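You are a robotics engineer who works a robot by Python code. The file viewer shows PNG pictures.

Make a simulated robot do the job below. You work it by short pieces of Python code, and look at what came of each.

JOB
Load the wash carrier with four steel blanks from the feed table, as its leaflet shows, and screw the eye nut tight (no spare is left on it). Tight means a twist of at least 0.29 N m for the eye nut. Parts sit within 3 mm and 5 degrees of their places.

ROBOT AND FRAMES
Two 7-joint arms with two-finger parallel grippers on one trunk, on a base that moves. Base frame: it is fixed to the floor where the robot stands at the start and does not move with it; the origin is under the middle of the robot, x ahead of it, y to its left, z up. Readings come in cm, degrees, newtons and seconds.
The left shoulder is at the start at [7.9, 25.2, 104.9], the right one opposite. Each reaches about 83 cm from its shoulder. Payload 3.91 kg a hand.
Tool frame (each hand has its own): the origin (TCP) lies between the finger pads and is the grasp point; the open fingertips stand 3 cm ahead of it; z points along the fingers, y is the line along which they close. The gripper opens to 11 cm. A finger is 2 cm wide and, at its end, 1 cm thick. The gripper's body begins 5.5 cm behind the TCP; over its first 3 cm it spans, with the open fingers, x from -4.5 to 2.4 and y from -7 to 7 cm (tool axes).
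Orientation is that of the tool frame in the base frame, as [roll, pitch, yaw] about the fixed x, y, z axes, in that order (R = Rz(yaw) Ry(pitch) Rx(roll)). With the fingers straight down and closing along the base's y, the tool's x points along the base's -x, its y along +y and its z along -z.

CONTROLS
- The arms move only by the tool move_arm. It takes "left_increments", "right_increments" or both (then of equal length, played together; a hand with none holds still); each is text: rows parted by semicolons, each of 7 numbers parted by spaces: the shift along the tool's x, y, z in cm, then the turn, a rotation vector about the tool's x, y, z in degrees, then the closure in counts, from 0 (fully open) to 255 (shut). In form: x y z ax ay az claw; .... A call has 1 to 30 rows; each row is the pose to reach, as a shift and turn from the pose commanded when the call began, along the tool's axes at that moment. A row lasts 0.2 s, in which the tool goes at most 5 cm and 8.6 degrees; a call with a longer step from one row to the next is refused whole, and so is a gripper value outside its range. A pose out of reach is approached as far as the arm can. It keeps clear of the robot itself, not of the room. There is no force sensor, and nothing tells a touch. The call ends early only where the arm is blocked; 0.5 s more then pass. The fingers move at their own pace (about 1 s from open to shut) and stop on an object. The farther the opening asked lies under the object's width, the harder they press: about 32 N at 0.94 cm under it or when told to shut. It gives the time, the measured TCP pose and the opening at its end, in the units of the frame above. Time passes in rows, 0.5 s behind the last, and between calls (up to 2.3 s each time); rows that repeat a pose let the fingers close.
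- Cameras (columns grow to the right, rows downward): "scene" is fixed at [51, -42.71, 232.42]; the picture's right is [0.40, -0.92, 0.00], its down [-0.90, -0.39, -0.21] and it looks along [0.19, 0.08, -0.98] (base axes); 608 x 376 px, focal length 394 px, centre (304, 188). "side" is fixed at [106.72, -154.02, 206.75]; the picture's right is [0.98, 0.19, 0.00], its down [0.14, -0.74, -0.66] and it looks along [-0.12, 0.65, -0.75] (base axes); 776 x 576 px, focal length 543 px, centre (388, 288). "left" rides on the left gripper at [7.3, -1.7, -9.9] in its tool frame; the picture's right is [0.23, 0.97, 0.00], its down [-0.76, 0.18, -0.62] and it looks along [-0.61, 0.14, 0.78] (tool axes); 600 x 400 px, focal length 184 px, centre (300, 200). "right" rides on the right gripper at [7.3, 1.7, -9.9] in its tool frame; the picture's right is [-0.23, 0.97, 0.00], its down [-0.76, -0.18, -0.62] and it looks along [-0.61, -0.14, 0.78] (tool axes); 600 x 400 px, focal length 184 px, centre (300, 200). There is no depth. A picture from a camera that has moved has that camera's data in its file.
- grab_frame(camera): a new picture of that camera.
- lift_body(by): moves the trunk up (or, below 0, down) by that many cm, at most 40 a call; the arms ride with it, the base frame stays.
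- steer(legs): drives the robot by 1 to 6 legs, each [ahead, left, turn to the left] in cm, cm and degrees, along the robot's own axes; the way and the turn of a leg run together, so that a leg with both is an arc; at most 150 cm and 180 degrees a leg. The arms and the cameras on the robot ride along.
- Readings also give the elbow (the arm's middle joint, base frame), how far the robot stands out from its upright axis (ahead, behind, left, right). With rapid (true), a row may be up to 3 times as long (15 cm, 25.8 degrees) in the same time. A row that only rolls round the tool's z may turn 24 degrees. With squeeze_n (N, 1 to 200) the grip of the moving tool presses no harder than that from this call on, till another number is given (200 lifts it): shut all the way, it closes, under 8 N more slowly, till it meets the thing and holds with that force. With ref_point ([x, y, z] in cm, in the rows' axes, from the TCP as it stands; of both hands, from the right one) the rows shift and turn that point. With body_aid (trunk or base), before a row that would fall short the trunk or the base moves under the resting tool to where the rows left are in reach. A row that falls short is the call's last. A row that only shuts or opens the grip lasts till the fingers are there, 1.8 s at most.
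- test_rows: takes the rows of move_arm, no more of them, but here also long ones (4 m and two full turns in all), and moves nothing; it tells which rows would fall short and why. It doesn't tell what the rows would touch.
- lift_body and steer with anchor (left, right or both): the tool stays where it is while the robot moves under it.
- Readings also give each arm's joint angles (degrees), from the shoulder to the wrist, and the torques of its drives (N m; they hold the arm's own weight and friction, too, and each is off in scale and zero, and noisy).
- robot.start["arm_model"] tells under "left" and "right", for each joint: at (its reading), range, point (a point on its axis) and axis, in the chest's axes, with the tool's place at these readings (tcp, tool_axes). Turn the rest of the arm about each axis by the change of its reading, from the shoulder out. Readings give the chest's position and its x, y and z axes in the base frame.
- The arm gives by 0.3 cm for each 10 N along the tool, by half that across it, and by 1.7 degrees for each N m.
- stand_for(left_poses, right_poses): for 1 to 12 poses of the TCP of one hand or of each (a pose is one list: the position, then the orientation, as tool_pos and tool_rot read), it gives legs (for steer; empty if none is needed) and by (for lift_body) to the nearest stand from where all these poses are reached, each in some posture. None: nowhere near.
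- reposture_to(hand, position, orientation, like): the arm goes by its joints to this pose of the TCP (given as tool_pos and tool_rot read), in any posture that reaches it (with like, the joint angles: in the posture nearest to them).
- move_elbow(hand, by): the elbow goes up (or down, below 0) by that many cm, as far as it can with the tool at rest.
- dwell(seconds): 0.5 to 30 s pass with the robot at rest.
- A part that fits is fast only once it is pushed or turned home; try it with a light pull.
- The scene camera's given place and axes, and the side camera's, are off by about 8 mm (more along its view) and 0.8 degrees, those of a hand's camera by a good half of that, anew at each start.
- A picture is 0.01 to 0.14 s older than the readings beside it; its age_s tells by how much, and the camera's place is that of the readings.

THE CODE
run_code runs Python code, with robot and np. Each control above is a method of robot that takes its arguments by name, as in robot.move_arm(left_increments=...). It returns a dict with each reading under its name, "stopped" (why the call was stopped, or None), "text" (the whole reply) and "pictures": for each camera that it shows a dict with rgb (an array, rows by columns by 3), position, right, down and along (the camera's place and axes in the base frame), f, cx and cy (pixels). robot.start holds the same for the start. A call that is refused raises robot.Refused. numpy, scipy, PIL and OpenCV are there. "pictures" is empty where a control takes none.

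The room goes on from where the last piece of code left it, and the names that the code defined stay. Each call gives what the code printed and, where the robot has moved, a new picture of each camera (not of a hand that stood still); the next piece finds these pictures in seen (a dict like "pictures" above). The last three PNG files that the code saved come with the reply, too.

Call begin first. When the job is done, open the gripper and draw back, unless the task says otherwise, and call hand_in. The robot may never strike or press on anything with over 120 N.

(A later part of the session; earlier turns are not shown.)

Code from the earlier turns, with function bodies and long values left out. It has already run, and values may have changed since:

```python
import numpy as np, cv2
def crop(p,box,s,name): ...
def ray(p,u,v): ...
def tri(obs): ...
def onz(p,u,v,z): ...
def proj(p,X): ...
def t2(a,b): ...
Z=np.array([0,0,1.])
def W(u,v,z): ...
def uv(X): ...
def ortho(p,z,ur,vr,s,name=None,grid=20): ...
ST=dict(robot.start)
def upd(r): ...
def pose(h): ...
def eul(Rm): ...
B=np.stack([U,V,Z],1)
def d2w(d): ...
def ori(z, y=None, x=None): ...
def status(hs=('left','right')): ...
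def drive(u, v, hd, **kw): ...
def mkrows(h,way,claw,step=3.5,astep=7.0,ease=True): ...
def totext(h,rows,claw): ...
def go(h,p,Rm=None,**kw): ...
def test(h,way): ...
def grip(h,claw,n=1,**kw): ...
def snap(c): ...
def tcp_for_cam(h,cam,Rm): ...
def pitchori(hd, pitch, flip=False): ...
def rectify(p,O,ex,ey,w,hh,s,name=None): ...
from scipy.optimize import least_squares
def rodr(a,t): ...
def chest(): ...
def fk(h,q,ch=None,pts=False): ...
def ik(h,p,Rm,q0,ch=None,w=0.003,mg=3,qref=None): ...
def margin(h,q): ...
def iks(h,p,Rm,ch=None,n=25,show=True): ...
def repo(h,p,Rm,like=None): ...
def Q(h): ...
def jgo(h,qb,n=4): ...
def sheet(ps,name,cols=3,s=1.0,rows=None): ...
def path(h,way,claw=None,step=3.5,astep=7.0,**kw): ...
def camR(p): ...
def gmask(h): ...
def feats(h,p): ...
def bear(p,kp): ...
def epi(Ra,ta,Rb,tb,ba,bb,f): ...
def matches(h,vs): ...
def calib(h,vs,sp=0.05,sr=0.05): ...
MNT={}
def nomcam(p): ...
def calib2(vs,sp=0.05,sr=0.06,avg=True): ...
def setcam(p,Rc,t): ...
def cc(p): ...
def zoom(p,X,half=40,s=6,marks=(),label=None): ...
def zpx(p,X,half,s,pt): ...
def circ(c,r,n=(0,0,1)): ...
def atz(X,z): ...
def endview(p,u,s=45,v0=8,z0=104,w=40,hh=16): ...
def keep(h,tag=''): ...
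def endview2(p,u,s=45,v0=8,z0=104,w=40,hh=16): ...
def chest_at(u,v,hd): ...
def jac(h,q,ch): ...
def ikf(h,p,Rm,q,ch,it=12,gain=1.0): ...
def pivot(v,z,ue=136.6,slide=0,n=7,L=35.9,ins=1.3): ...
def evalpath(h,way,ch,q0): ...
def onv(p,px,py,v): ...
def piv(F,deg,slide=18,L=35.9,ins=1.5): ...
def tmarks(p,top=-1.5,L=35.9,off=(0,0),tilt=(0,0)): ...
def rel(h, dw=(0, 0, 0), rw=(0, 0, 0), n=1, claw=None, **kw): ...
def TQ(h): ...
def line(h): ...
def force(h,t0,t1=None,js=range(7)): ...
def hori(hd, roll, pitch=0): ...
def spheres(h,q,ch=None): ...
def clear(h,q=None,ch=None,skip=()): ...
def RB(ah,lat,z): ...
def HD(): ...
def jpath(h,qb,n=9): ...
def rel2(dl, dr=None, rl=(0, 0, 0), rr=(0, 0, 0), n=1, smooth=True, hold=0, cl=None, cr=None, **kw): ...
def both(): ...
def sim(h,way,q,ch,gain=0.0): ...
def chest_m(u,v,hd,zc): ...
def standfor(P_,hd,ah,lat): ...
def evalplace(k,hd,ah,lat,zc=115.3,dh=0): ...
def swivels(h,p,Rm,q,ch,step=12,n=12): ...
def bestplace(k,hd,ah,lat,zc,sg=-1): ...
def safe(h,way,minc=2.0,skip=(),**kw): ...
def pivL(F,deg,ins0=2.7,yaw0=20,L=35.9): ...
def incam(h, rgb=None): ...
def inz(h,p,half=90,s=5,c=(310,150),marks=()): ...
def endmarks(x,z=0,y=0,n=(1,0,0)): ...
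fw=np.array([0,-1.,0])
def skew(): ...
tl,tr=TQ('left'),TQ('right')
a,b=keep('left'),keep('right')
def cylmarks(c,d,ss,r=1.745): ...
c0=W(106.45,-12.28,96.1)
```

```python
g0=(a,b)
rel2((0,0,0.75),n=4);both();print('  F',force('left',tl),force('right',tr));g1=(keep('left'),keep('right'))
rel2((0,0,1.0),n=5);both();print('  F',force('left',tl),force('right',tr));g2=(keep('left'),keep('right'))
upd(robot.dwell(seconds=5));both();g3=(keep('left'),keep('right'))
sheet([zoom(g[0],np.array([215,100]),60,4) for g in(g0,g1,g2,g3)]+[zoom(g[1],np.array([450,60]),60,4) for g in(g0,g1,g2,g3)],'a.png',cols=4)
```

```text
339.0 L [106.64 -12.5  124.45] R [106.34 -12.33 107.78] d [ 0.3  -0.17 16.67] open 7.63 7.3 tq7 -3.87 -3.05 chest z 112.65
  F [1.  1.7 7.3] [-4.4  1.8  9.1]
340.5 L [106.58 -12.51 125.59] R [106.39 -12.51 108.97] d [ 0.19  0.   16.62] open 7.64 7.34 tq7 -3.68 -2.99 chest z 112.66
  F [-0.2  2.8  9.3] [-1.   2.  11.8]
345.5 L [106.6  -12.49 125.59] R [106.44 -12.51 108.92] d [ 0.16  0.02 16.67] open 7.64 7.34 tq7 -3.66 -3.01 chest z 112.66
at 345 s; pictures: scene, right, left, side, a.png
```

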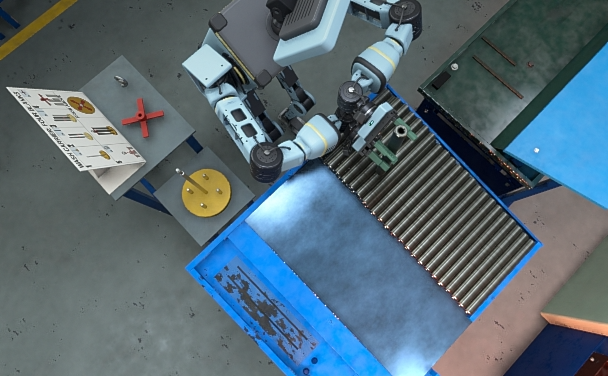

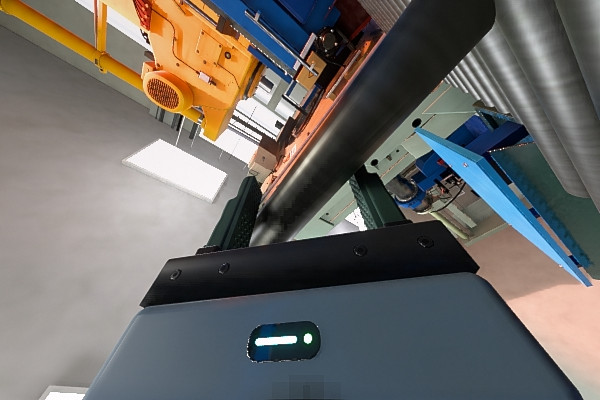

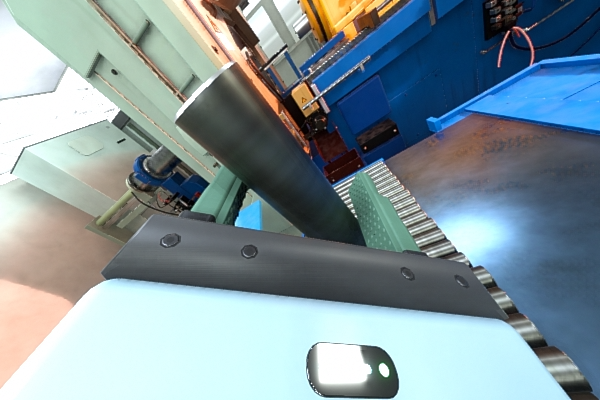

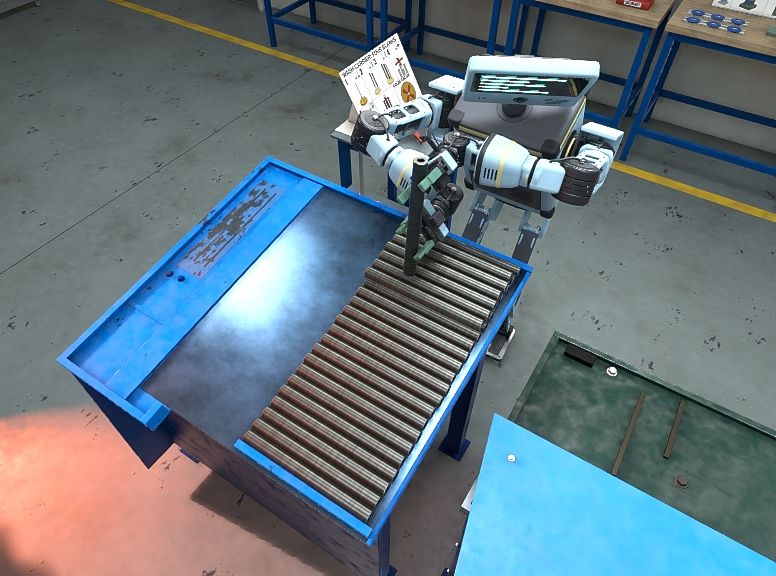

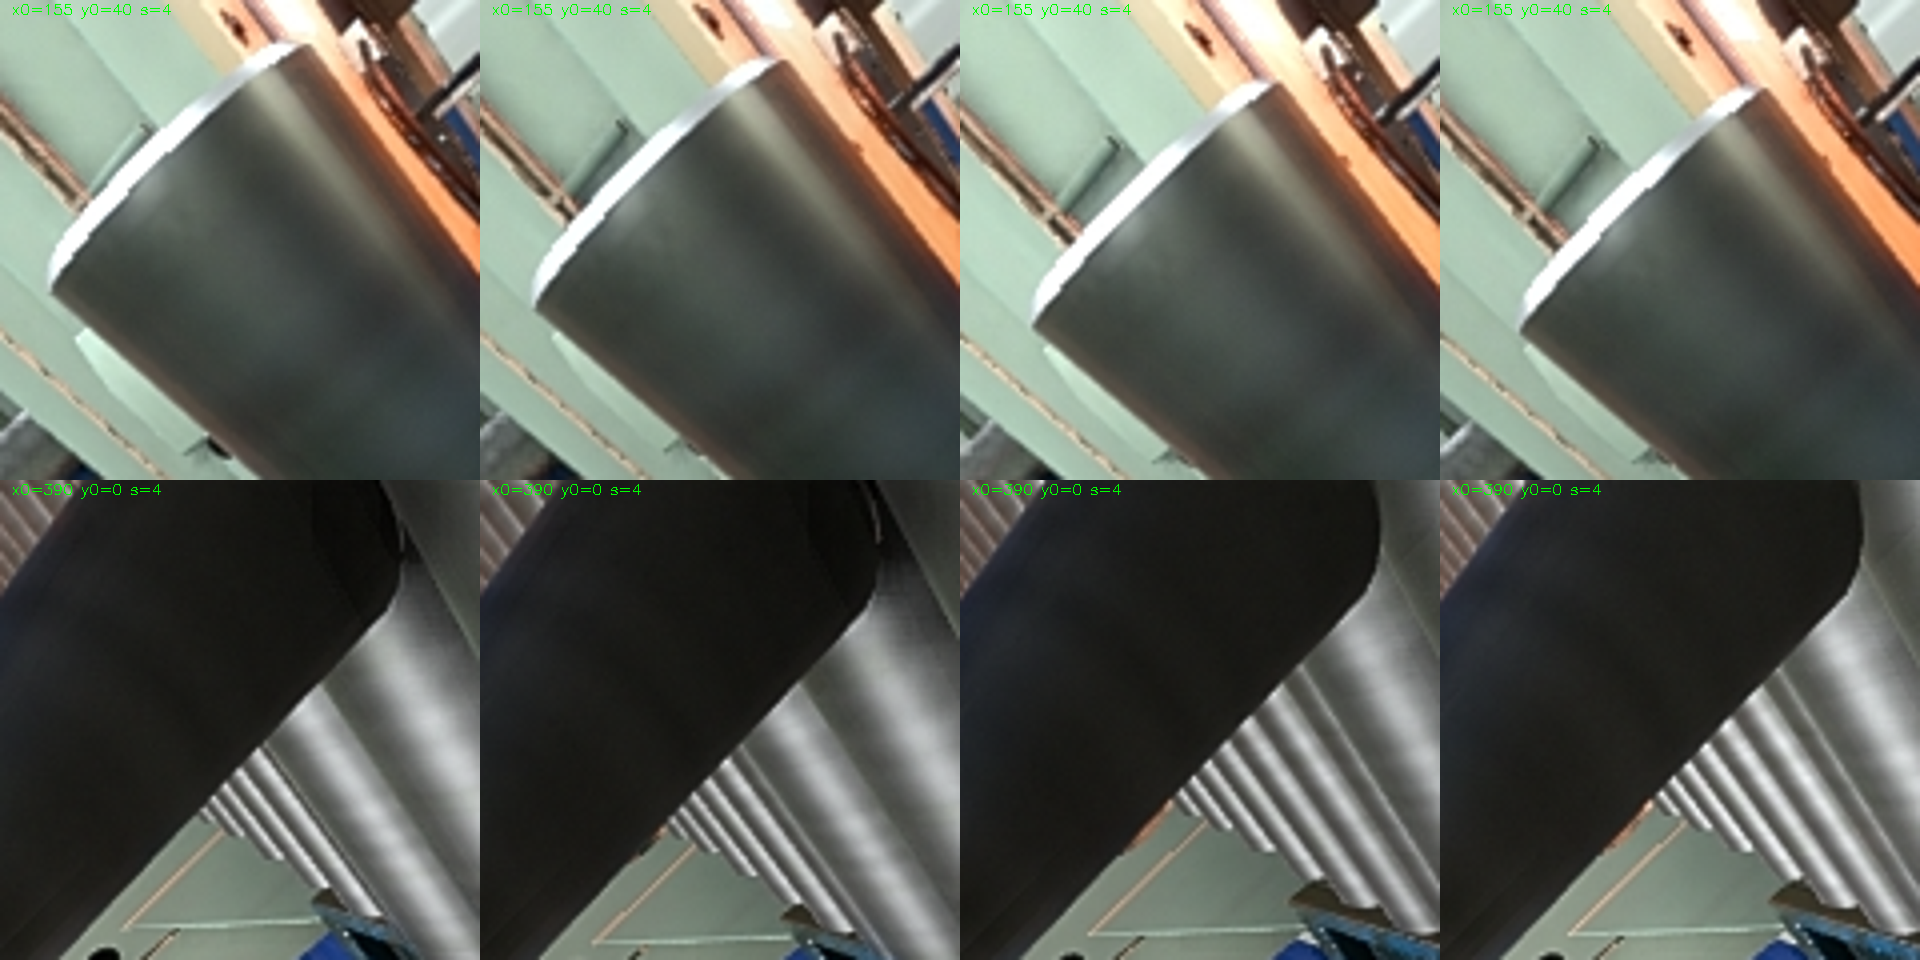

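```python
from scipy.ndimage import map_coordinates
from scipy.optimize import minimize
RT=1.745
GM={h:cv2.erode(gmask(h),np.ones((3,3),np.uint8)) for h in('left','right')}
def bodymask(h):
    m=np.full((400,600),255,np.uint8)
    poly=[(60,400),(140,295),(160,248),(445,214),(485,275),(600,400)] if h=='right' else [(0,400),(95,275),(150,208),(485,258),(580,400)]
    cv2.fillPoly(m,[np.array(poly)],0);return m
BM={h:bodymask(h) for h in('left','right')}
def samp(img,q): return np.stack([map_coordinates(img[...,k],[q[:,1]-.5,q[:,0]-.5],order=1,mode='nearest') for k in range(3)],1)
def silh(cam,c,d,ss,r=RT):
    w=c-cam['position'];w=w-d*(w@d);D_=np.linalg.norm(w);w=w/D_;n=np.cross(d,w)
    return [c+r*(-(r/D_)*w+sg*np.sqrt(1-(r/D_)**2)*n)+ss[:,None]*d for sg in(1,-1)]
def edgescore(img,mask,q,dl=0.8):
    t=np.gradient(q,axis=0);t/=np.linalg.norm(t,axis=1)[:,None]+1e-9;n=np.c_[-t[:,1],t[:,0]]
    ok=(q[:,0]>2)&(q[:,0]<597)&(q[:,1]>2)&(q[:,1]<397)
    ok[ok]&=mask[q[ok,1].astype(int),q[ok,0].astype(int)]>0
    g=np.linalg.norm(samp(img,q+dl*n)-samp(img,q-dl*n),axis=1)
    return np.sum(np.sqrt(g)*ok)/len(q)
def toolpose(p):
    Rc,t=nomcam(p);h=p['h'];R_=Rc@MNT[h][1].T;return t-R_@MNT[h][0],R_
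def fit_inhand(p,dw,ss,guess=None):
    h=p['h'];tp,tR=toolpose(p);d=tR.T@dw;cam=incam(h);img=np.log(p['rgb'].astype(np.float32)+20)*60
    e1=np.cross(d,[0,0,1.]);e1/=np.linalg.norm(e1);e2=np.cross(e1,d)
    def sc(x,dl=0.8): return sum(edgescore(img,BM[h],proj(cam,P_),dl) for P_ in silh(cam,x[0]*e1+x[1]*e2,d,ss))
    best=max(((sc((a,z),1.2),a,z) for a in np.arange(-.3,.31,.1) for z in (np.arange(-2.6,2.1,.1) if guess is None else guess+np.arange(-.6,.61,.1))))
    r=minimize(lambda x:-sc(x),best[1:],method='Nelder-Mead',options=dict(xatol=.005,fatol=1e-4,initial_simplex=np.array(best[1:])+np.array([[0,0],[.04,0],[0,.06]])))
    c=r.x[0]*e1+r.x[1]*e2
    return dict(c=c,d=d,x=r.x,w=tp+tR@c,score=-r.fun,cam=cam,img=img,h=h,rgb=p['rgb'])
def fit_top(f):
    # lower edge of the bright chamfer at the top end, on the near side
    cam,c,d=f['cam'],f['c'],f['d'];w=c-cam['position'];w-=d*(w@d);w/=np.linalg.norm(w);n=np.cross(d,w);t=np.radians(np.linspace(-65,65,40))[:,None]
    arc=RT*(-np.cos(t)*w+np.sin(t)*n);ss=np.arange(3,12,.02);g=f['img'].mean(2)
    val=np.array([np.median(map_coordinates(g,(proj(cam,c+arc+s*d)-.5)[:,::-1].T,order=1,mode='nearest')) for s in ss])
    dv=val[4:]-val[:-4];k=int(np.argmax(dv>0.6*dv.max()));k=k+int(np.argmax(dv[k:k+6]));return ss[k+2]+0.15
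TS={}
def tube(show=True,name='a.png',pics=None):
    a,b=pics or (keep('left'),keep('right'));dw=TS.get('d',Z)
    for it in range(2):
        fl=fit_inhand(a,dw,np.linspace(0,5.5,40),None if it==0 else fl['x'][1]);fr=fit_inhand(b,dw,np.linspace(-10,-2,50),None if it==0 else fr['x'][1])
        dw=fl['w']-fr['w'];dw/=np.linalg.norm(dw)
    top=fit_top(fl);bot=fl['w']+(top-35.9)*dw
    TS.update(d=dw,top=top,bot=bot,fl=fl,fr=fr,a=a,b=b)
    print('t',ST['clock'],'inhand L',fl['x'].round(2),'R',fr['x'].round(2),'top above L',round(top,2),'tilt deg (u,v)',np.degrees((B.T@dw)[:2]).round(2),'bottom',uv(bot),'open',ST['left_opening'],ST['right_opening'])
    if show:
        ims=[]
        for f,cn,ss in((fl,(290,150),np.array([-2,top])),(fr,(380,115),np.array([2,(bot-fr['w'])@dw]))):
            cam=dict(f['cam'],rgb=f['rgb']);ims.append(zoom(cam,np.array(cn),125,3,marks=silh(cam,f['c'],f['d'],ss)+[circ(f['c']+ss[1]*f['d'],RT-.1,f['d'])]))
        sheet(ims,name,cols=2)
    return TS
for g in(g0,g2,g3): tube(pics=g)
```

```text
t 345.5 inhand L [-0.18 -0.69] R [0.14 0.16] top above L 7.77 tilt deg (u,v) [0.94 1.59] bottom [106.3  -12.33  96.14] open 7.64 7.34
t 345.5 inhand L [-0.05 -0.6 ] R [0.22 0.56] top above L 7.53 tilt deg (u,v) [1.31 2.36] bottom [106.2  -13.24  97.26] open 7.64 7.34
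t 345.5 inhand L [-0.04 -0.63] R [0.19 0.59] top above L 7.45 tilt deg (u,v) [1.41 2.6 ] bottom [106.19 -13.32  97.19] open 7.64 7.34
at 345 s; pictures: a.png
```

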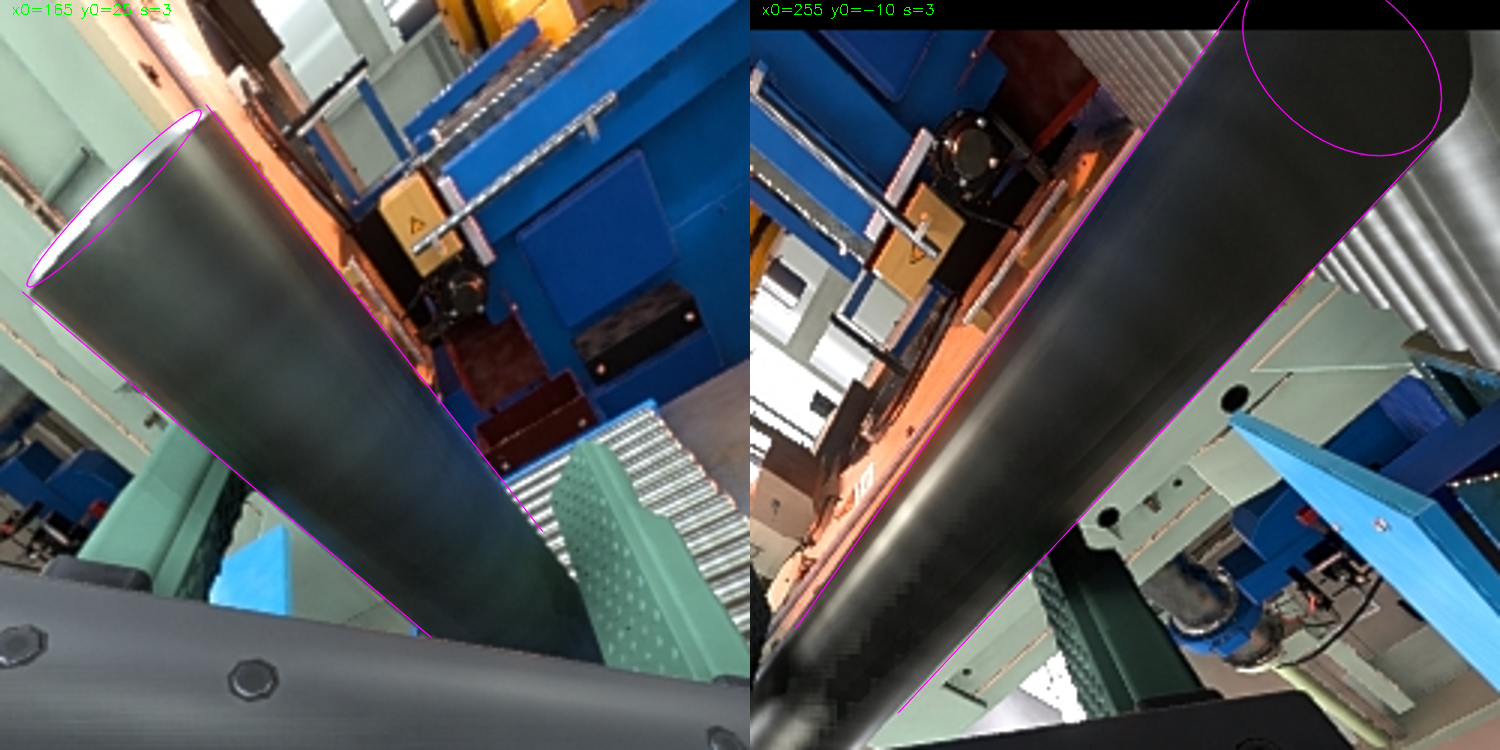

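```python
def edgepts(img,mask,q,rng=3.0):
    t=np.gradient(q,axis=0);t/=np.linalg.norm(t,axis=1)[:,None];n=np.c_[-t[:,1],t[:,0]];ds=np.arange(-rng,rng+.01,.25);out=[]
    for qi,ni in zip(q,n):
        if not(4<qi[0]<595 and 4<qi[1]<395) or mask[int(qi[1]),int(qi[0])]==0: continue
        pr=samp(img,qi+ds[:,None]*ni);g=np.linalg.norm(pr[4:]-pr[:-4],axis=1);k=int(np.argmax(g))
        if 0<k<len(g)-1 and g[k]>8:
            a,b=max(k-3,0),min(k+4,len(g));w=np.maximum(g[a:b]-0.5*g[k],0);out.append(qi+ni*(w@ds[2:-2][a:b])/w.sum())
    return np.array(out).reshape(-1,2)
def linedist(cam,P_,pts):
    q=proj(cam,P_[[0,-1]]);t=(q[1]-q[0])/np.linalg.norm(q[1]-q[0]);return (pts-q[0])@np.array([-t[1],t[0]])
def fit_inhand(p,dw,ss,guess=None,slat=0.05):
    h=p['h'];tp,tR=toolpose(p);d=tR.T@dw;cam=incam(h);img=p['rgb'].astype(np.float32)
    e1=np.cross(d,[0,0,1.]);e1/=np.linalg.norm(e1);e2=np.cross(e1,d)
    def sc(x,dl=0.8): return sum(edgescore(img,BM[h],proj(cam,P_),dl) for P_ in silh(cam,x[0]*e1+x[1]*e2,d,ss))
    best=max(((sc((a,z),1.3),a,z) for a in (-.1,0,.1) for z in (np.arange(-2.6,2.1,.1) if guess is None else guess+np.arange(-.4,.41,.1))))
    x=np.array([best[1],best[2],0,0,0.])
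    def ax(x): dd=d+x[2]*e1+x[3]*e2;return x[0]*e1+x[1]*e2,dd/np.linalg.norm(dd)
    for it in range(2):
        E=[edgepts(img,BM[h],proj(cam,P_),3 if it==0 else 2) for P_ in silh(cam,*ax(x),ss)]
        def f(x):
            r=np.concatenate([linedist(cam,P_,e) for P_,e in zip(silh(cam,*ax(x),ss,RT+x[4]),E)])
            return np.r_[np.sign(r)*np.sqrt(np.log1p((r/0.3)**2)),x[0]/slat,x[2]/.006,x[3]/.012,x[4]/.03]
        x=least_squares(f,x,x_scale=[.1,.1,.01,.01,.03]).x
    c,dd=ax(x)
    return dict(c=c,d=dd,x=x,w=tp+tR@c,cam=cam,img=np.log(img+20)*60,h=h,rgb=p['rgb'])
for g in(g0,g2,g3): tube(pics=g,show=False)
rel2((0,0,4),n=10);tube(show=False)
dd=B.T@TS['d'];rel2((-dd[0]*8.3,-dd[1]*8.3,0),(dd[0]*8.3,dd[1]*8.3,0),n=4);tube(show=False)
upd(robot.steer(legs=[[0.,12.,0.]]));tube(show=False)
upd(robot.steer(legs=[[0.,-12.,0.]]));tube()
```

```text
t 345.5 inhand L [-0.02 -0.58 -0.01 -0.01  0.01] R [-0.04  0.35  0.    0.01  0.03] top above L 7.79 tilt deg (u,v) [2.08 1.91] bottom [105.9  -12.59  96.18] open 7.64 7.34
t 345.5 inhand L [-0.02 -0.61 -0.01 -0.    0.01] R [-0.    0.35  0.    0.01  0.  ] top above L 7.51 tilt deg (u,v) [2.2  1.68] bottom [105.8  -12.9   97.26] open 7.64 7.34
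t 345.5 inhand L [-0.02 -0.61 -0.01 -0.    0.02] R [-0.01  0.36 -0.    0.01  0.01] top above L 7.45 tilt deg (u,v) [2.15 1.77] bottom [105.84 -12.92  97.2 ] open 7.64 7.34
t 347.9 inhand L [-0.01 -0.63 -0.01 -0.03  0.01] R [ 0.03  0.34 -0.01 -0.03 -0.04] top above L 6.89 tilt deg (u,v) [-0.56  1.24] bottom [106.82 -12.79 100.81] open 7.83 8.29
t 349.0 inhand L [-0.01 -0.65 -0.02 -0.02  0.01] R [ 0.03  0.34 -0.02 -0.03 -0.03] top above L 6.77 tilt deg (u,v) [0.13 0.25] bottom [106.44 -12.36 100.66] open 7.91 8.22
t 351.1 inhand L [ 0.   -0.67 -0.02 -0.02 -0.  ] R [ 0.03  0.33 -0.02 -0.01 -0.04] top above L 6.75 tilt deg (u,v) [0.25 0.76] bottom [118.75 -12.49 100.62] open 7.92 8.22
t 353.2 inhand L [-0.   -0.68 -0.01 -0.01  0.  ] R [ 0.04  0.32 -0.02 -0.01 -0.04] top above L 6.21 tilt deg (u,v) [0.64 0.81] bottom [106.76 -12.62 100.14] open 7.71 7.84
at 353 s; pictures: scene, right, left, side, a.png
```

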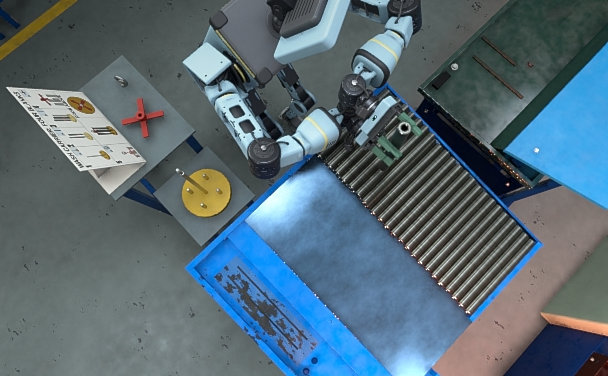

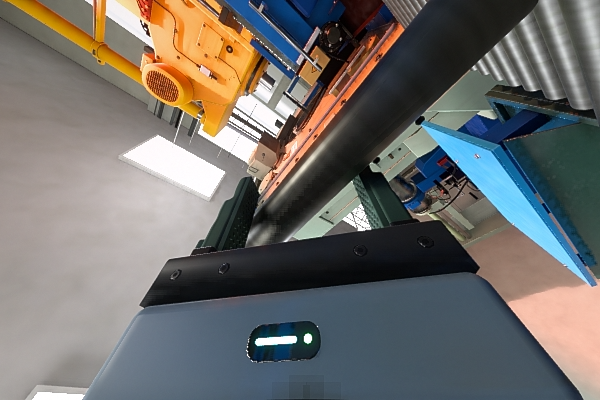

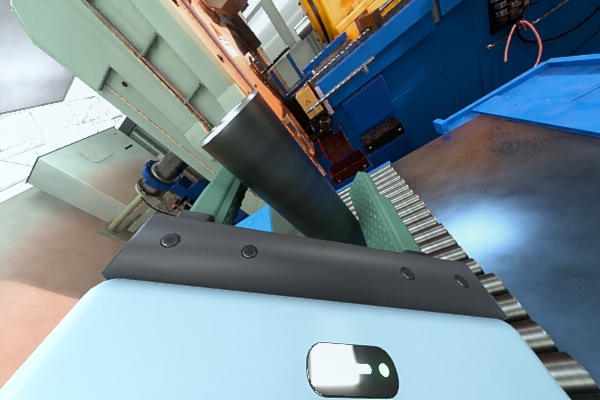

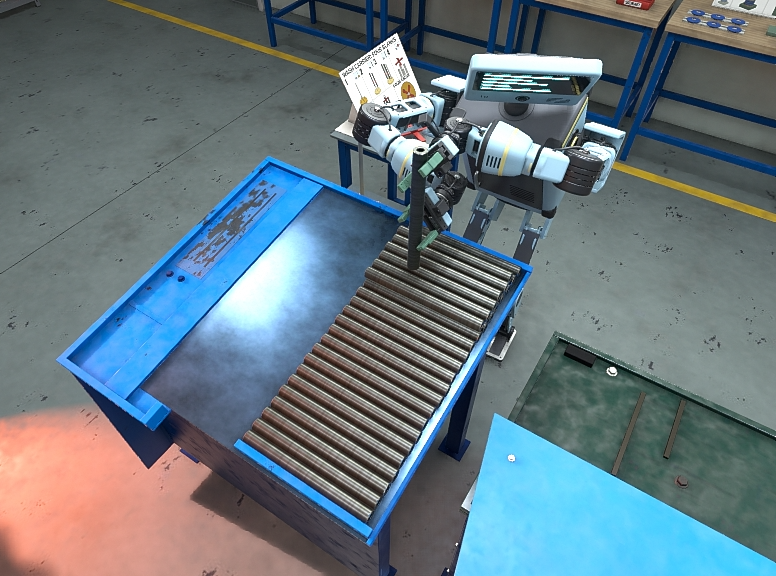

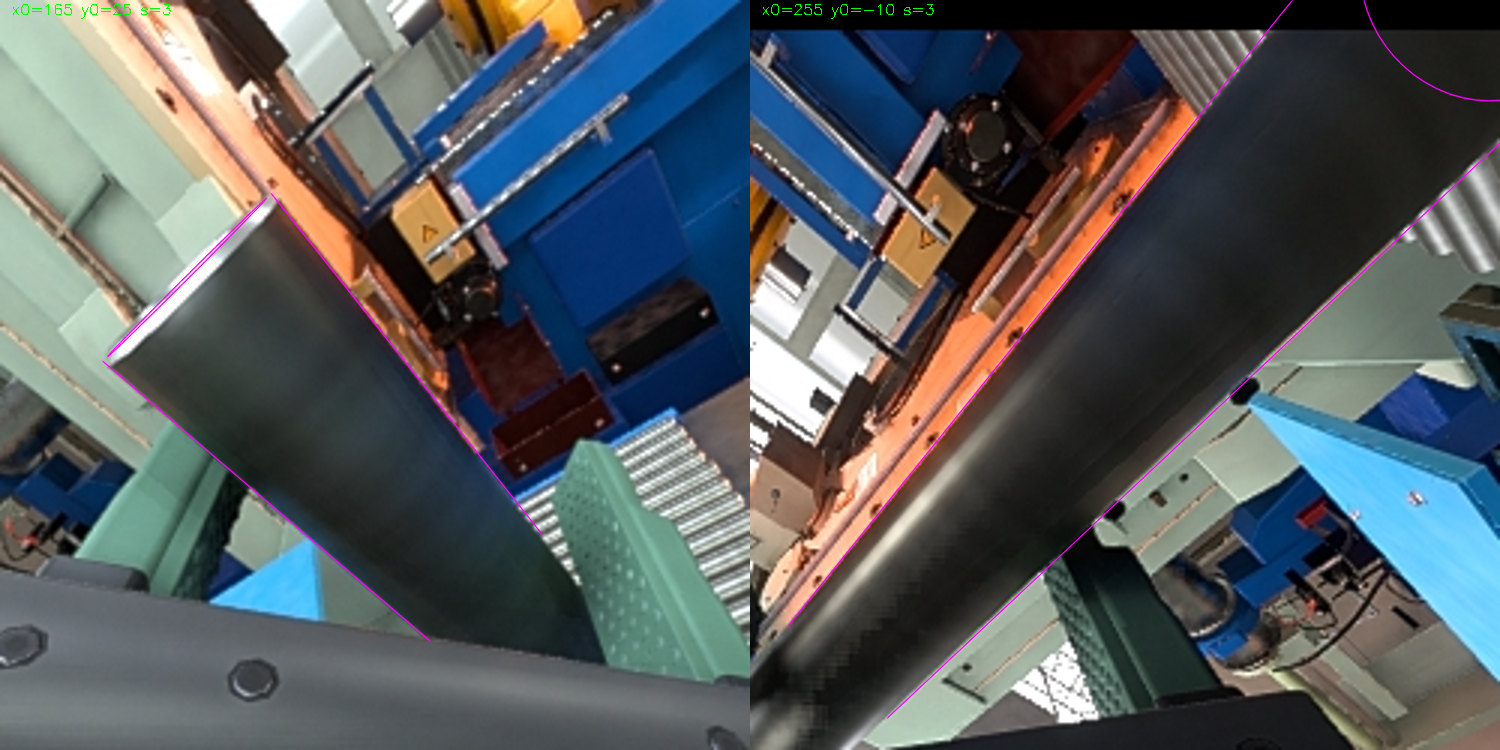

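```python
def full():
    both();print('   skew',skew(),'zdir',(B.T@pose('left')[1][:,2]).round(3),(B.T@pose('right')[1][:,2]).round(3),'\n   qL',Q('left'),'tL',TQ('left'),'\n   qR',Q('right'),'tR',TQ('right'))
full()
upd(robot.dwell(seconds=4));full();tube(show=False)
upd(robot.steer(legs=[[0.,8.,0.]]));full();tube(show=False)
upd(robot.steer(legs=[[0.,-8.,0.]]));full();tube(show=False)
```

```text
353.2 L [106.77 -12.77 129.83] R [107.04 -12.43 113.1 ] d [-0.27 -0.34 16.73] open 7.71 7.84 tq7 -3.76 -3.57 chest z 113.26
   skew [50.9, 49.3] zdir [-0.002 -1.    -0.009] [ 0.002 -1.    -0.008] 
   qL [ 143.4    7.3  -89.7   88.7   26.2  -82.  -144.9] tL [24.42  1.46  8.06 -2.74 -2.69  0.12 -3.76] 
   qR [ 133.6   18.2 -105.6  107.8   10.7  -86.3   55. ] tR [30.5  -0.55  8.93 -3.67 -2.52 -0.74 -3.57]
357.2 L [106.85 -12.76 129.81] R [107.   -12.42 113.08] d [-0.15 -0.34 16.73] open 7.68 7.72 tq7 -3.47 -3.33 chest z 113.26
   skew [50.3, 49.0] zdir [-0.002 -1.    -0.011] [ 0.005 -1.    -0.008] 
   qL [ 143.2    7.3  -89.5   88.7   26.1  -82.1 -144.5] tL [24.21  1.53  8.14 -3.01 -2.8   0.26 -3.47] 
   qR [ 133.4   18.5 -105.4  108.    10.5  -86.1   55.3] tR [31.08 -0.84  9.44 -3.51 -2.65 -0.91 -3.33]
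t 357.2 inhand L [-0.01 -0.69 -0.01 -0.01  0.01] R [ 0.03  0.32 -0.02 -0.02 -0.03] top above L 5.91 tilt deg (u,v) [0.87 0.71] bottom [106.66 -12.59  99.83] open 7.68 7.72
359.0 L [114.95 -12.7  129.78] R [115.2  -12.31 113.06] d [-0.25 -0.39 16.72] open 7.68 7.72 tq7 -3.58 -3.31 chest z 113.21
   skew [50.3, 49.0] zdir [-0.002 -1.    -0.011] [ 0.005 -1.    -0.008] 
   qL [ 143.2    7.3  -89.5   88.6   26.1  -82.1 -144.5] tL [24.74  1.47  7.79 -2.65 -2.82  0.42 -3.58] 
   qR [ 133.4   18.5 -105.4  108.    10.5  -86.1   55.3] tR [31.23 -1.18  9.38 -4.51 -2.62 -1.06 -3.31]
t 359.0 inhand L [ 0.01 -0.71 -0.02 -0.02 -0.  ] R [ 0.03  0.31 -0.01 -0.02 -0.03] top above L 5.87 tilt deg (u,v) [0.56 0.68] bottom [114.95 -12.47  99.78] open 7.68 7.72
360.9 L [107.13 -12.94 129.86] R [107.22 -12.35 112.96] d [-0.09 -0.59 16.9 ] open 7.68 7.6 tq7 -3.51 -3.3 chest z 113.34
   skew [50.0, 48.7] zdir [-0.001 -1.    -0.009] [ 0.008 -1.    -0.005] 
   qL [ 143.1    7.4  -89.4   88.7   26.   -81.8 -144.3] tL [24.85  1.64  8.18 -2.57 -2.75  0.25 -3.51] 
   qR [ 133.2   18.6 -105.4  108.    10.2  -86.    55.5] tR [31.24 -0.71  9.54 -4.25 -2.57 -1.02 -3.3 ]
t 360.9 inhand L [-0.01 -0.71 -0.01 -0.02  0.01] R [ 0.03  0.29 -0.02 -0.03 -0.03] top above L 5.63 tilt deg (u,v) [1.12 0.05] bottom [106.86 -12.36  99.62] open 7.68 7.6
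at 361 s; pictures: scene, left, side
```

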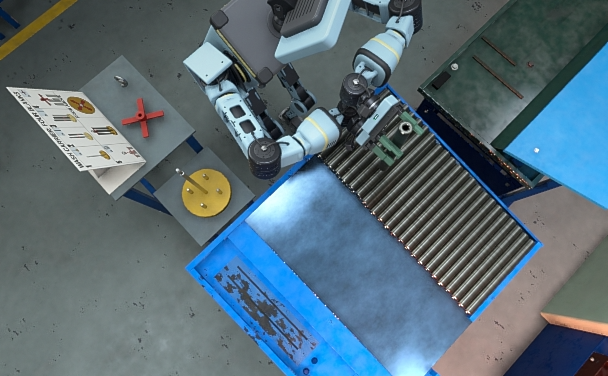

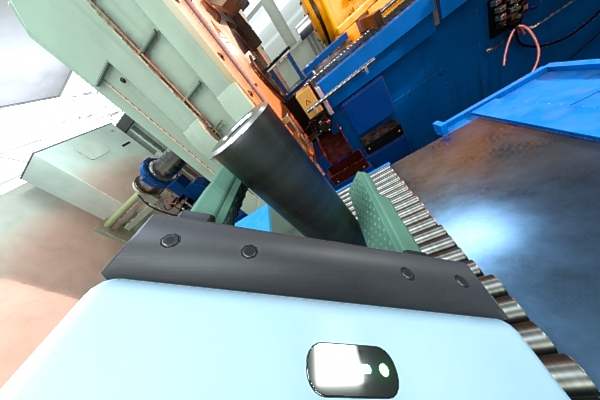

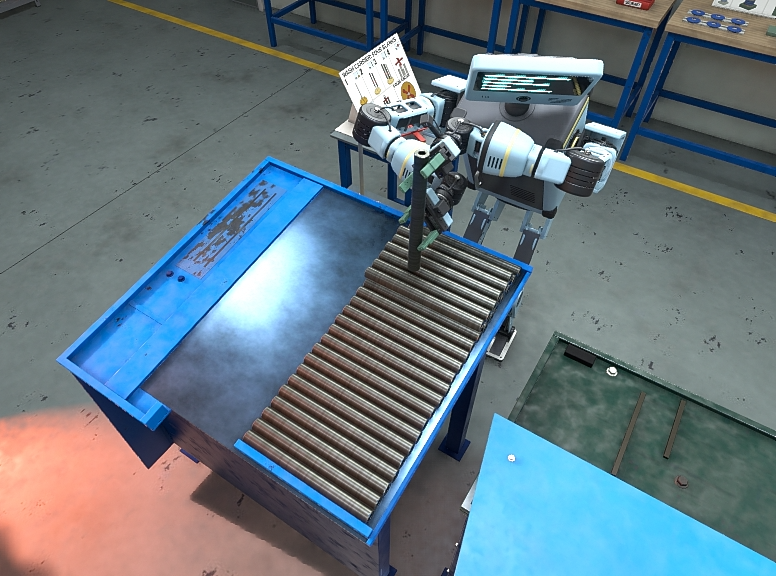

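```python
rel2((-0.3,0,-3.3),(0,0,-3.3),n=6);full();tube(show=False)
rel2((0,0,-1.9),n=6);full();tube(show=False)
sd=snap('side');sc=snap('scene')
sheet([zoom(sd,W(106.6,-4,117),55,8),zoom(sc,W(106.6,-4,117),55,8)],'a.png',cols=2);print(clear('right'))
```

```text
364.8 L [106.95 -12.94 126.76] R [107.05 -12.47 109.84] d [-0.1  -0.47 16.92] open 7.63 7.61 tq7 -3.24 -3.24 chest z 113.6
   skew [50.2, 48.3] zdir [-0.002 -1.    -0.007] [ 0.008 -1.    -0.001] 
   qL [ 138.6    7.5  -89.7   91.2   21.3  -83.7 -142.9] tL [19.7  -0.5   5.36 -1.18 -1.    0.56 -3.24] 
   qR [ 127.9   18.7 -105.9  107.8    4.7  -87.1   56.6] tR [26.56 -1.52  6.89 -1.87 -1.39  0.08 -3.24]
t 364.8 inhand L [-0.01 -0.75 -0.01 -0.    0.01] R [ 0.04  0.28 -0.02 -0.01 -0.04] top above L 5.33 tilt deg (u,v) [1.01 0.36] bottom [106.72 -12.51  96.21] open 7.63 7.61
366.9 L [107.01 -12.51 125.41] R [107.13 -12.17 108.87] d [-0.12 -0.34 16.54] open 7.63 7.59 tq7 -3.25 -3.2 chest z 113.29
   skew [50.1, 48.1] zdir [-0.004 -1.    -0.003] [ 0.006 -1.     0.014] 
   qL [ 138.     7.9  -90.6   92.5   20.3  -84.1 -141.5] tL [14.15 -1.52  2.81  0.61  0.41  0.43 -3.25] 
   qR [ 127.1   18.3 -106.9  107.5    2.9  -87.5   57.7] tR [16.81 -2.2   2.2  -0.81  0.48  1.43 -3.2 ]
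t 366.9 inhand L [-0.01 -0.86 -0.01 -0.01  0.01] R [ 0.04  0.31 -0.01 -0.01 -0.04] top above L 6.59 tilt deg (u,v) [0.93 1.34] bottom [106.83 -12.48  96.15] open 7.63 7.59
[(1.8, 'cam', 'row2'), (4.3, 'body', 'row2')]
at 367 s; pictures: scene, right, left, side, a.png
```

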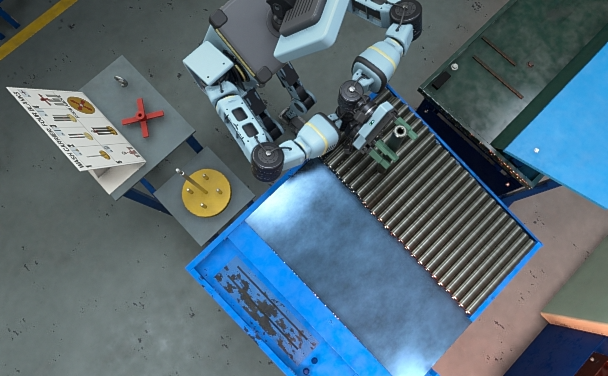

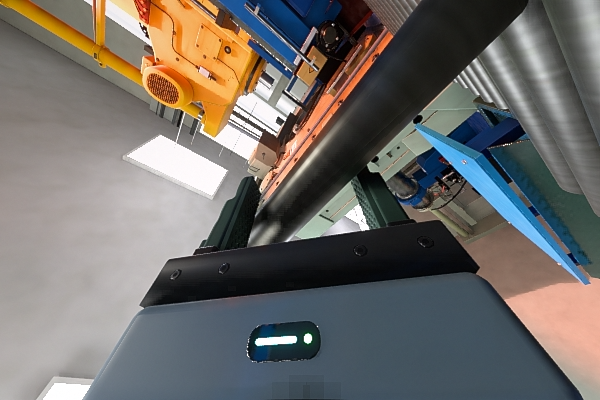

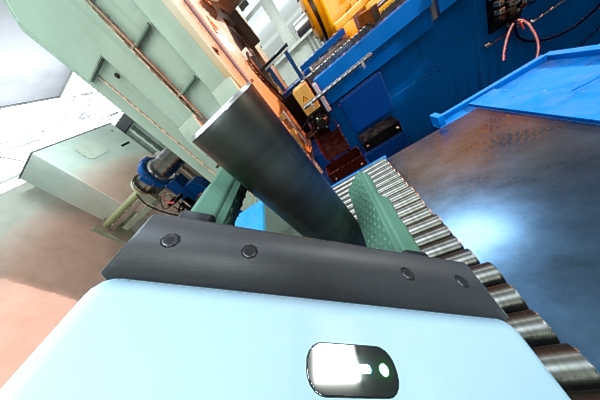

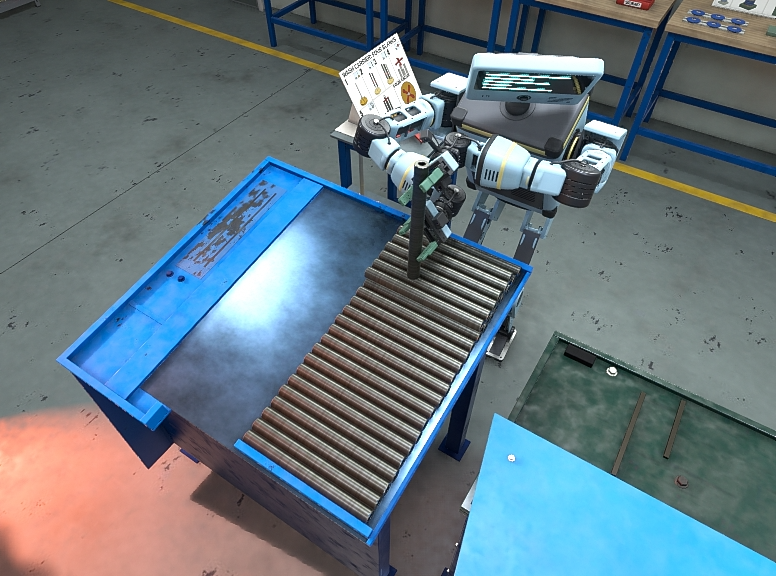

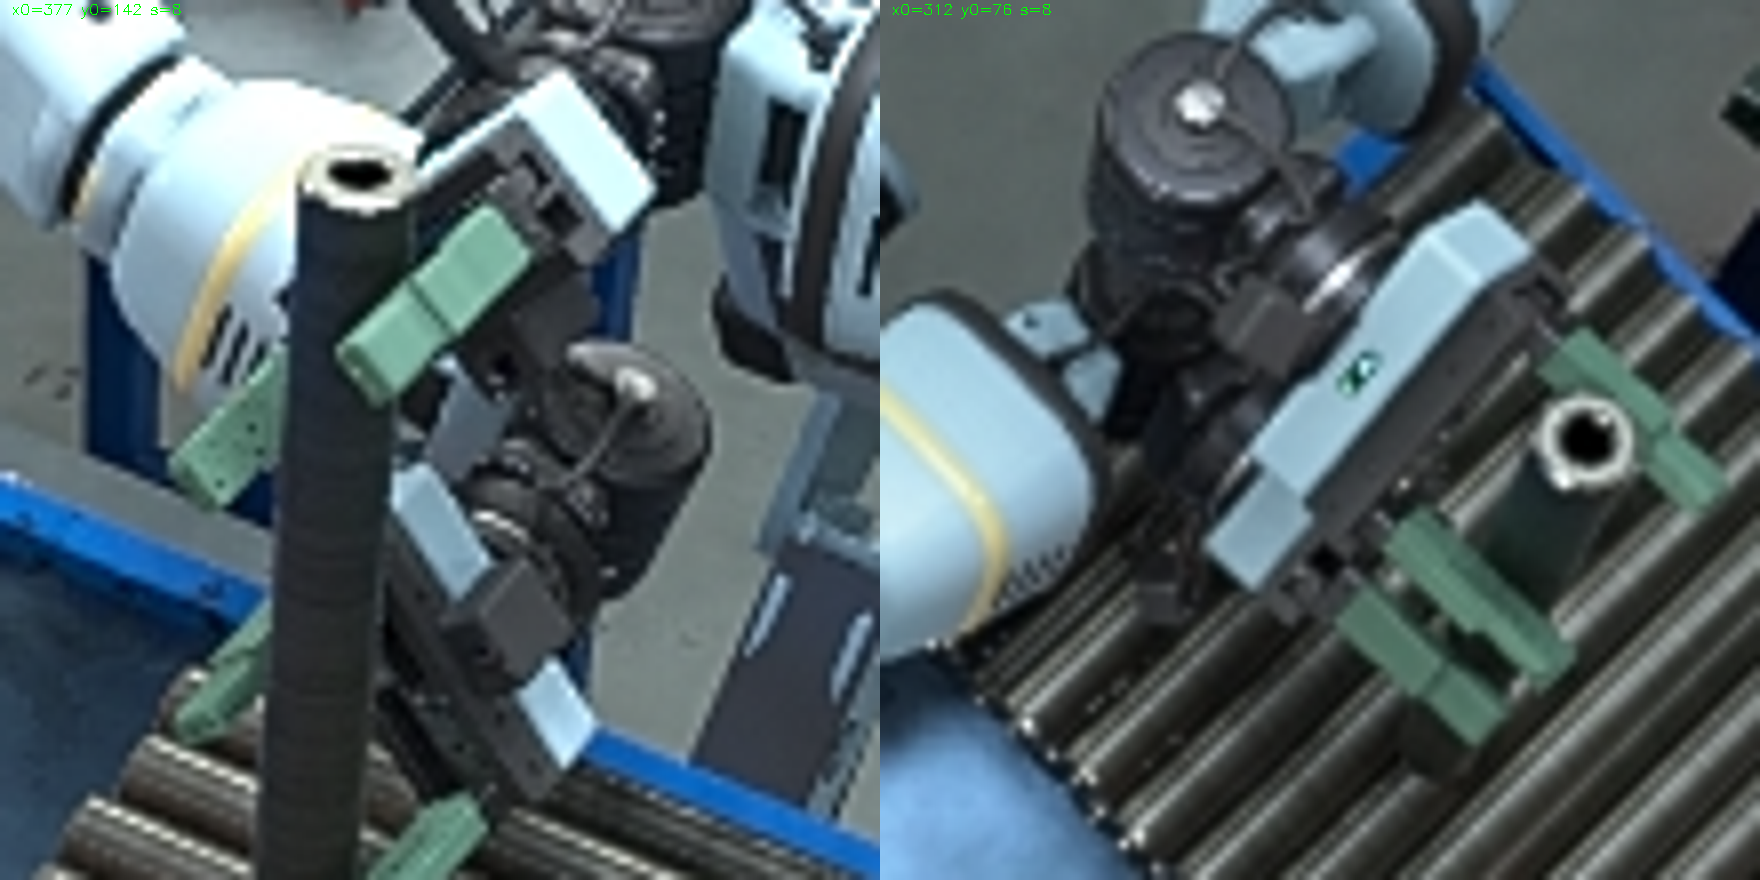

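```python
rel2((0,0,-2.3),(0,0,-0.8),n=6);full();tube(show=False);print(clear('right'))
rel2((0,0,4.5),n=10);both();tube(show=False)
for legs in ([[0.,12.,0.],[0.,-12.,0.]],[[0.,12.,0.],[0.,-12.,0.]],[[0.,0.,8.],[0.,0.,-8.]],[[4.,0.,0.],[-4.,0.,0.]]):
    upd(robot.steer(legs=legs));both();tube(show=False)
    if TS['top']<5.6 or TS['bot'][2]<97.8: break
```

```text
368.9 L [106.91 -12.53 123.12] R [107.04 -11.93 107.98] d [-0.13 -0.6  15.14] open 7.64 7.65 tq7 -3.18 -3.13 chest z 113.19
   skew [50.3, 48.2] zdir [-0.007 -1.    -0.004] [ 0.006 -1.     0.013] 
   qL [ 136.4    8.   -92.1   94.    18.4  -84.8 -139.5] tL [17.59 -1.13  3.72 -0.03 -0.33  0.75 -3.18] 
   qR [ 126.7   18.3 -107.5  107.8    2.3  -87.8   58.3] tR [18.63 -2.44  3.01 -0.74  0.17  1.7  -3.13]
t 368.9 inhand L [-0.01 -1.06 -0.02 -0.02  0.01] R [ 0.05  0.34 -0.01 -0.   -0.05] top above L 9.09 tilt deg (u,v) [1.08 1.52] bottom [106.74 -12.32  96.29] open 7.64 7.65
[(1.0, 'cam', 'row2'), (3.5, 'body', 'row2')]
372.6 L [106.8  -12.78 126.73] R [107.15 -12.47 111.35] d [-0.35 -0.31 15.38] open 7.62 7.61 tq7 -3.27 -3.28 chest z 113.15
t 372.6 inhand L [-0.01 -1.   -0.01 -0.01  0.01] R [ 0.03  0.42 -0.02 -0.02 -0.03] top above L 7.97 tilt deg (u,v) [0.37 2.34] bottom [106.94 -13.08  98.84] open 7.62 7.61
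376.4 L [106.74 -12.86 126.95] R [107.06 -12.37 111.39] d [-0.32 -0.49 15.56] open 7.61 7.61 tq7 -3.26 -3.23 chest z 113.11
t 376.4 inhand L [-0.01 -1.   -0.01 -0.02  0.01] R [ 0.04  0.41 -0.02 -0.02 -0.04] top above L 7.47 tilt deg (u,v) [0.41 1.9 ] bottom [106.88 -12.95  98.51] open 7.61 7.61
380.0 L [106.89 -12.97 126.95] R [107.2  -12.49 111.29] d [-0.31 -0.48 15.66] open 7.63 7.58 tq7 -3.21 -3.27 chest z 113.1
t 380.0 inhand L [-0.01 -1.01 -0.01 -0.02  0.01] R [ 0.03  0.41 -0.01 -0.02 -0.03] top above L 7.31 tilt deg (u,v) [0.51 1.87] bottom [106.99 -13.02  98.32] open 7.63 7.58
381.8 L [107.13 -13.04 126.93] R [107.21 -12.47 111.29] d [-0.08 -0.57 15.64] open 7.65 7.53 tq7 -3.41 -3.19 chest z 113.1
t 381.8 inhand L [-0.01 -1.02 -0.02 -0.02  0.01] R [ 0.04  0.41 -0.02 -0.02 -0.04] top above L 7.03 tilt deg (u,v) [1.26 1.56] bottom [106.82 -12.94  98.07] open 7.65 7.53
383.7 L [107.09 -13.26 126.95] R [107.17 -12.75 111.14] d [-0.08 -0.51 15.81] open 7.66 7.49 tq7 -3.41 -3.14 chest z 113.07
t 383.7 inhand L [-0.01 -1.04 -0.02 -0.01  0.01] R [ 0.04  0.41 -0.02 -0.02 -0.04] top above L 6.85 tilt deg (u,v) [1.3 1.7] bottom [106.75 -13.23  97.89] open 7.66 7.49
at 384 s; pictures: scene, right, left, side
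```

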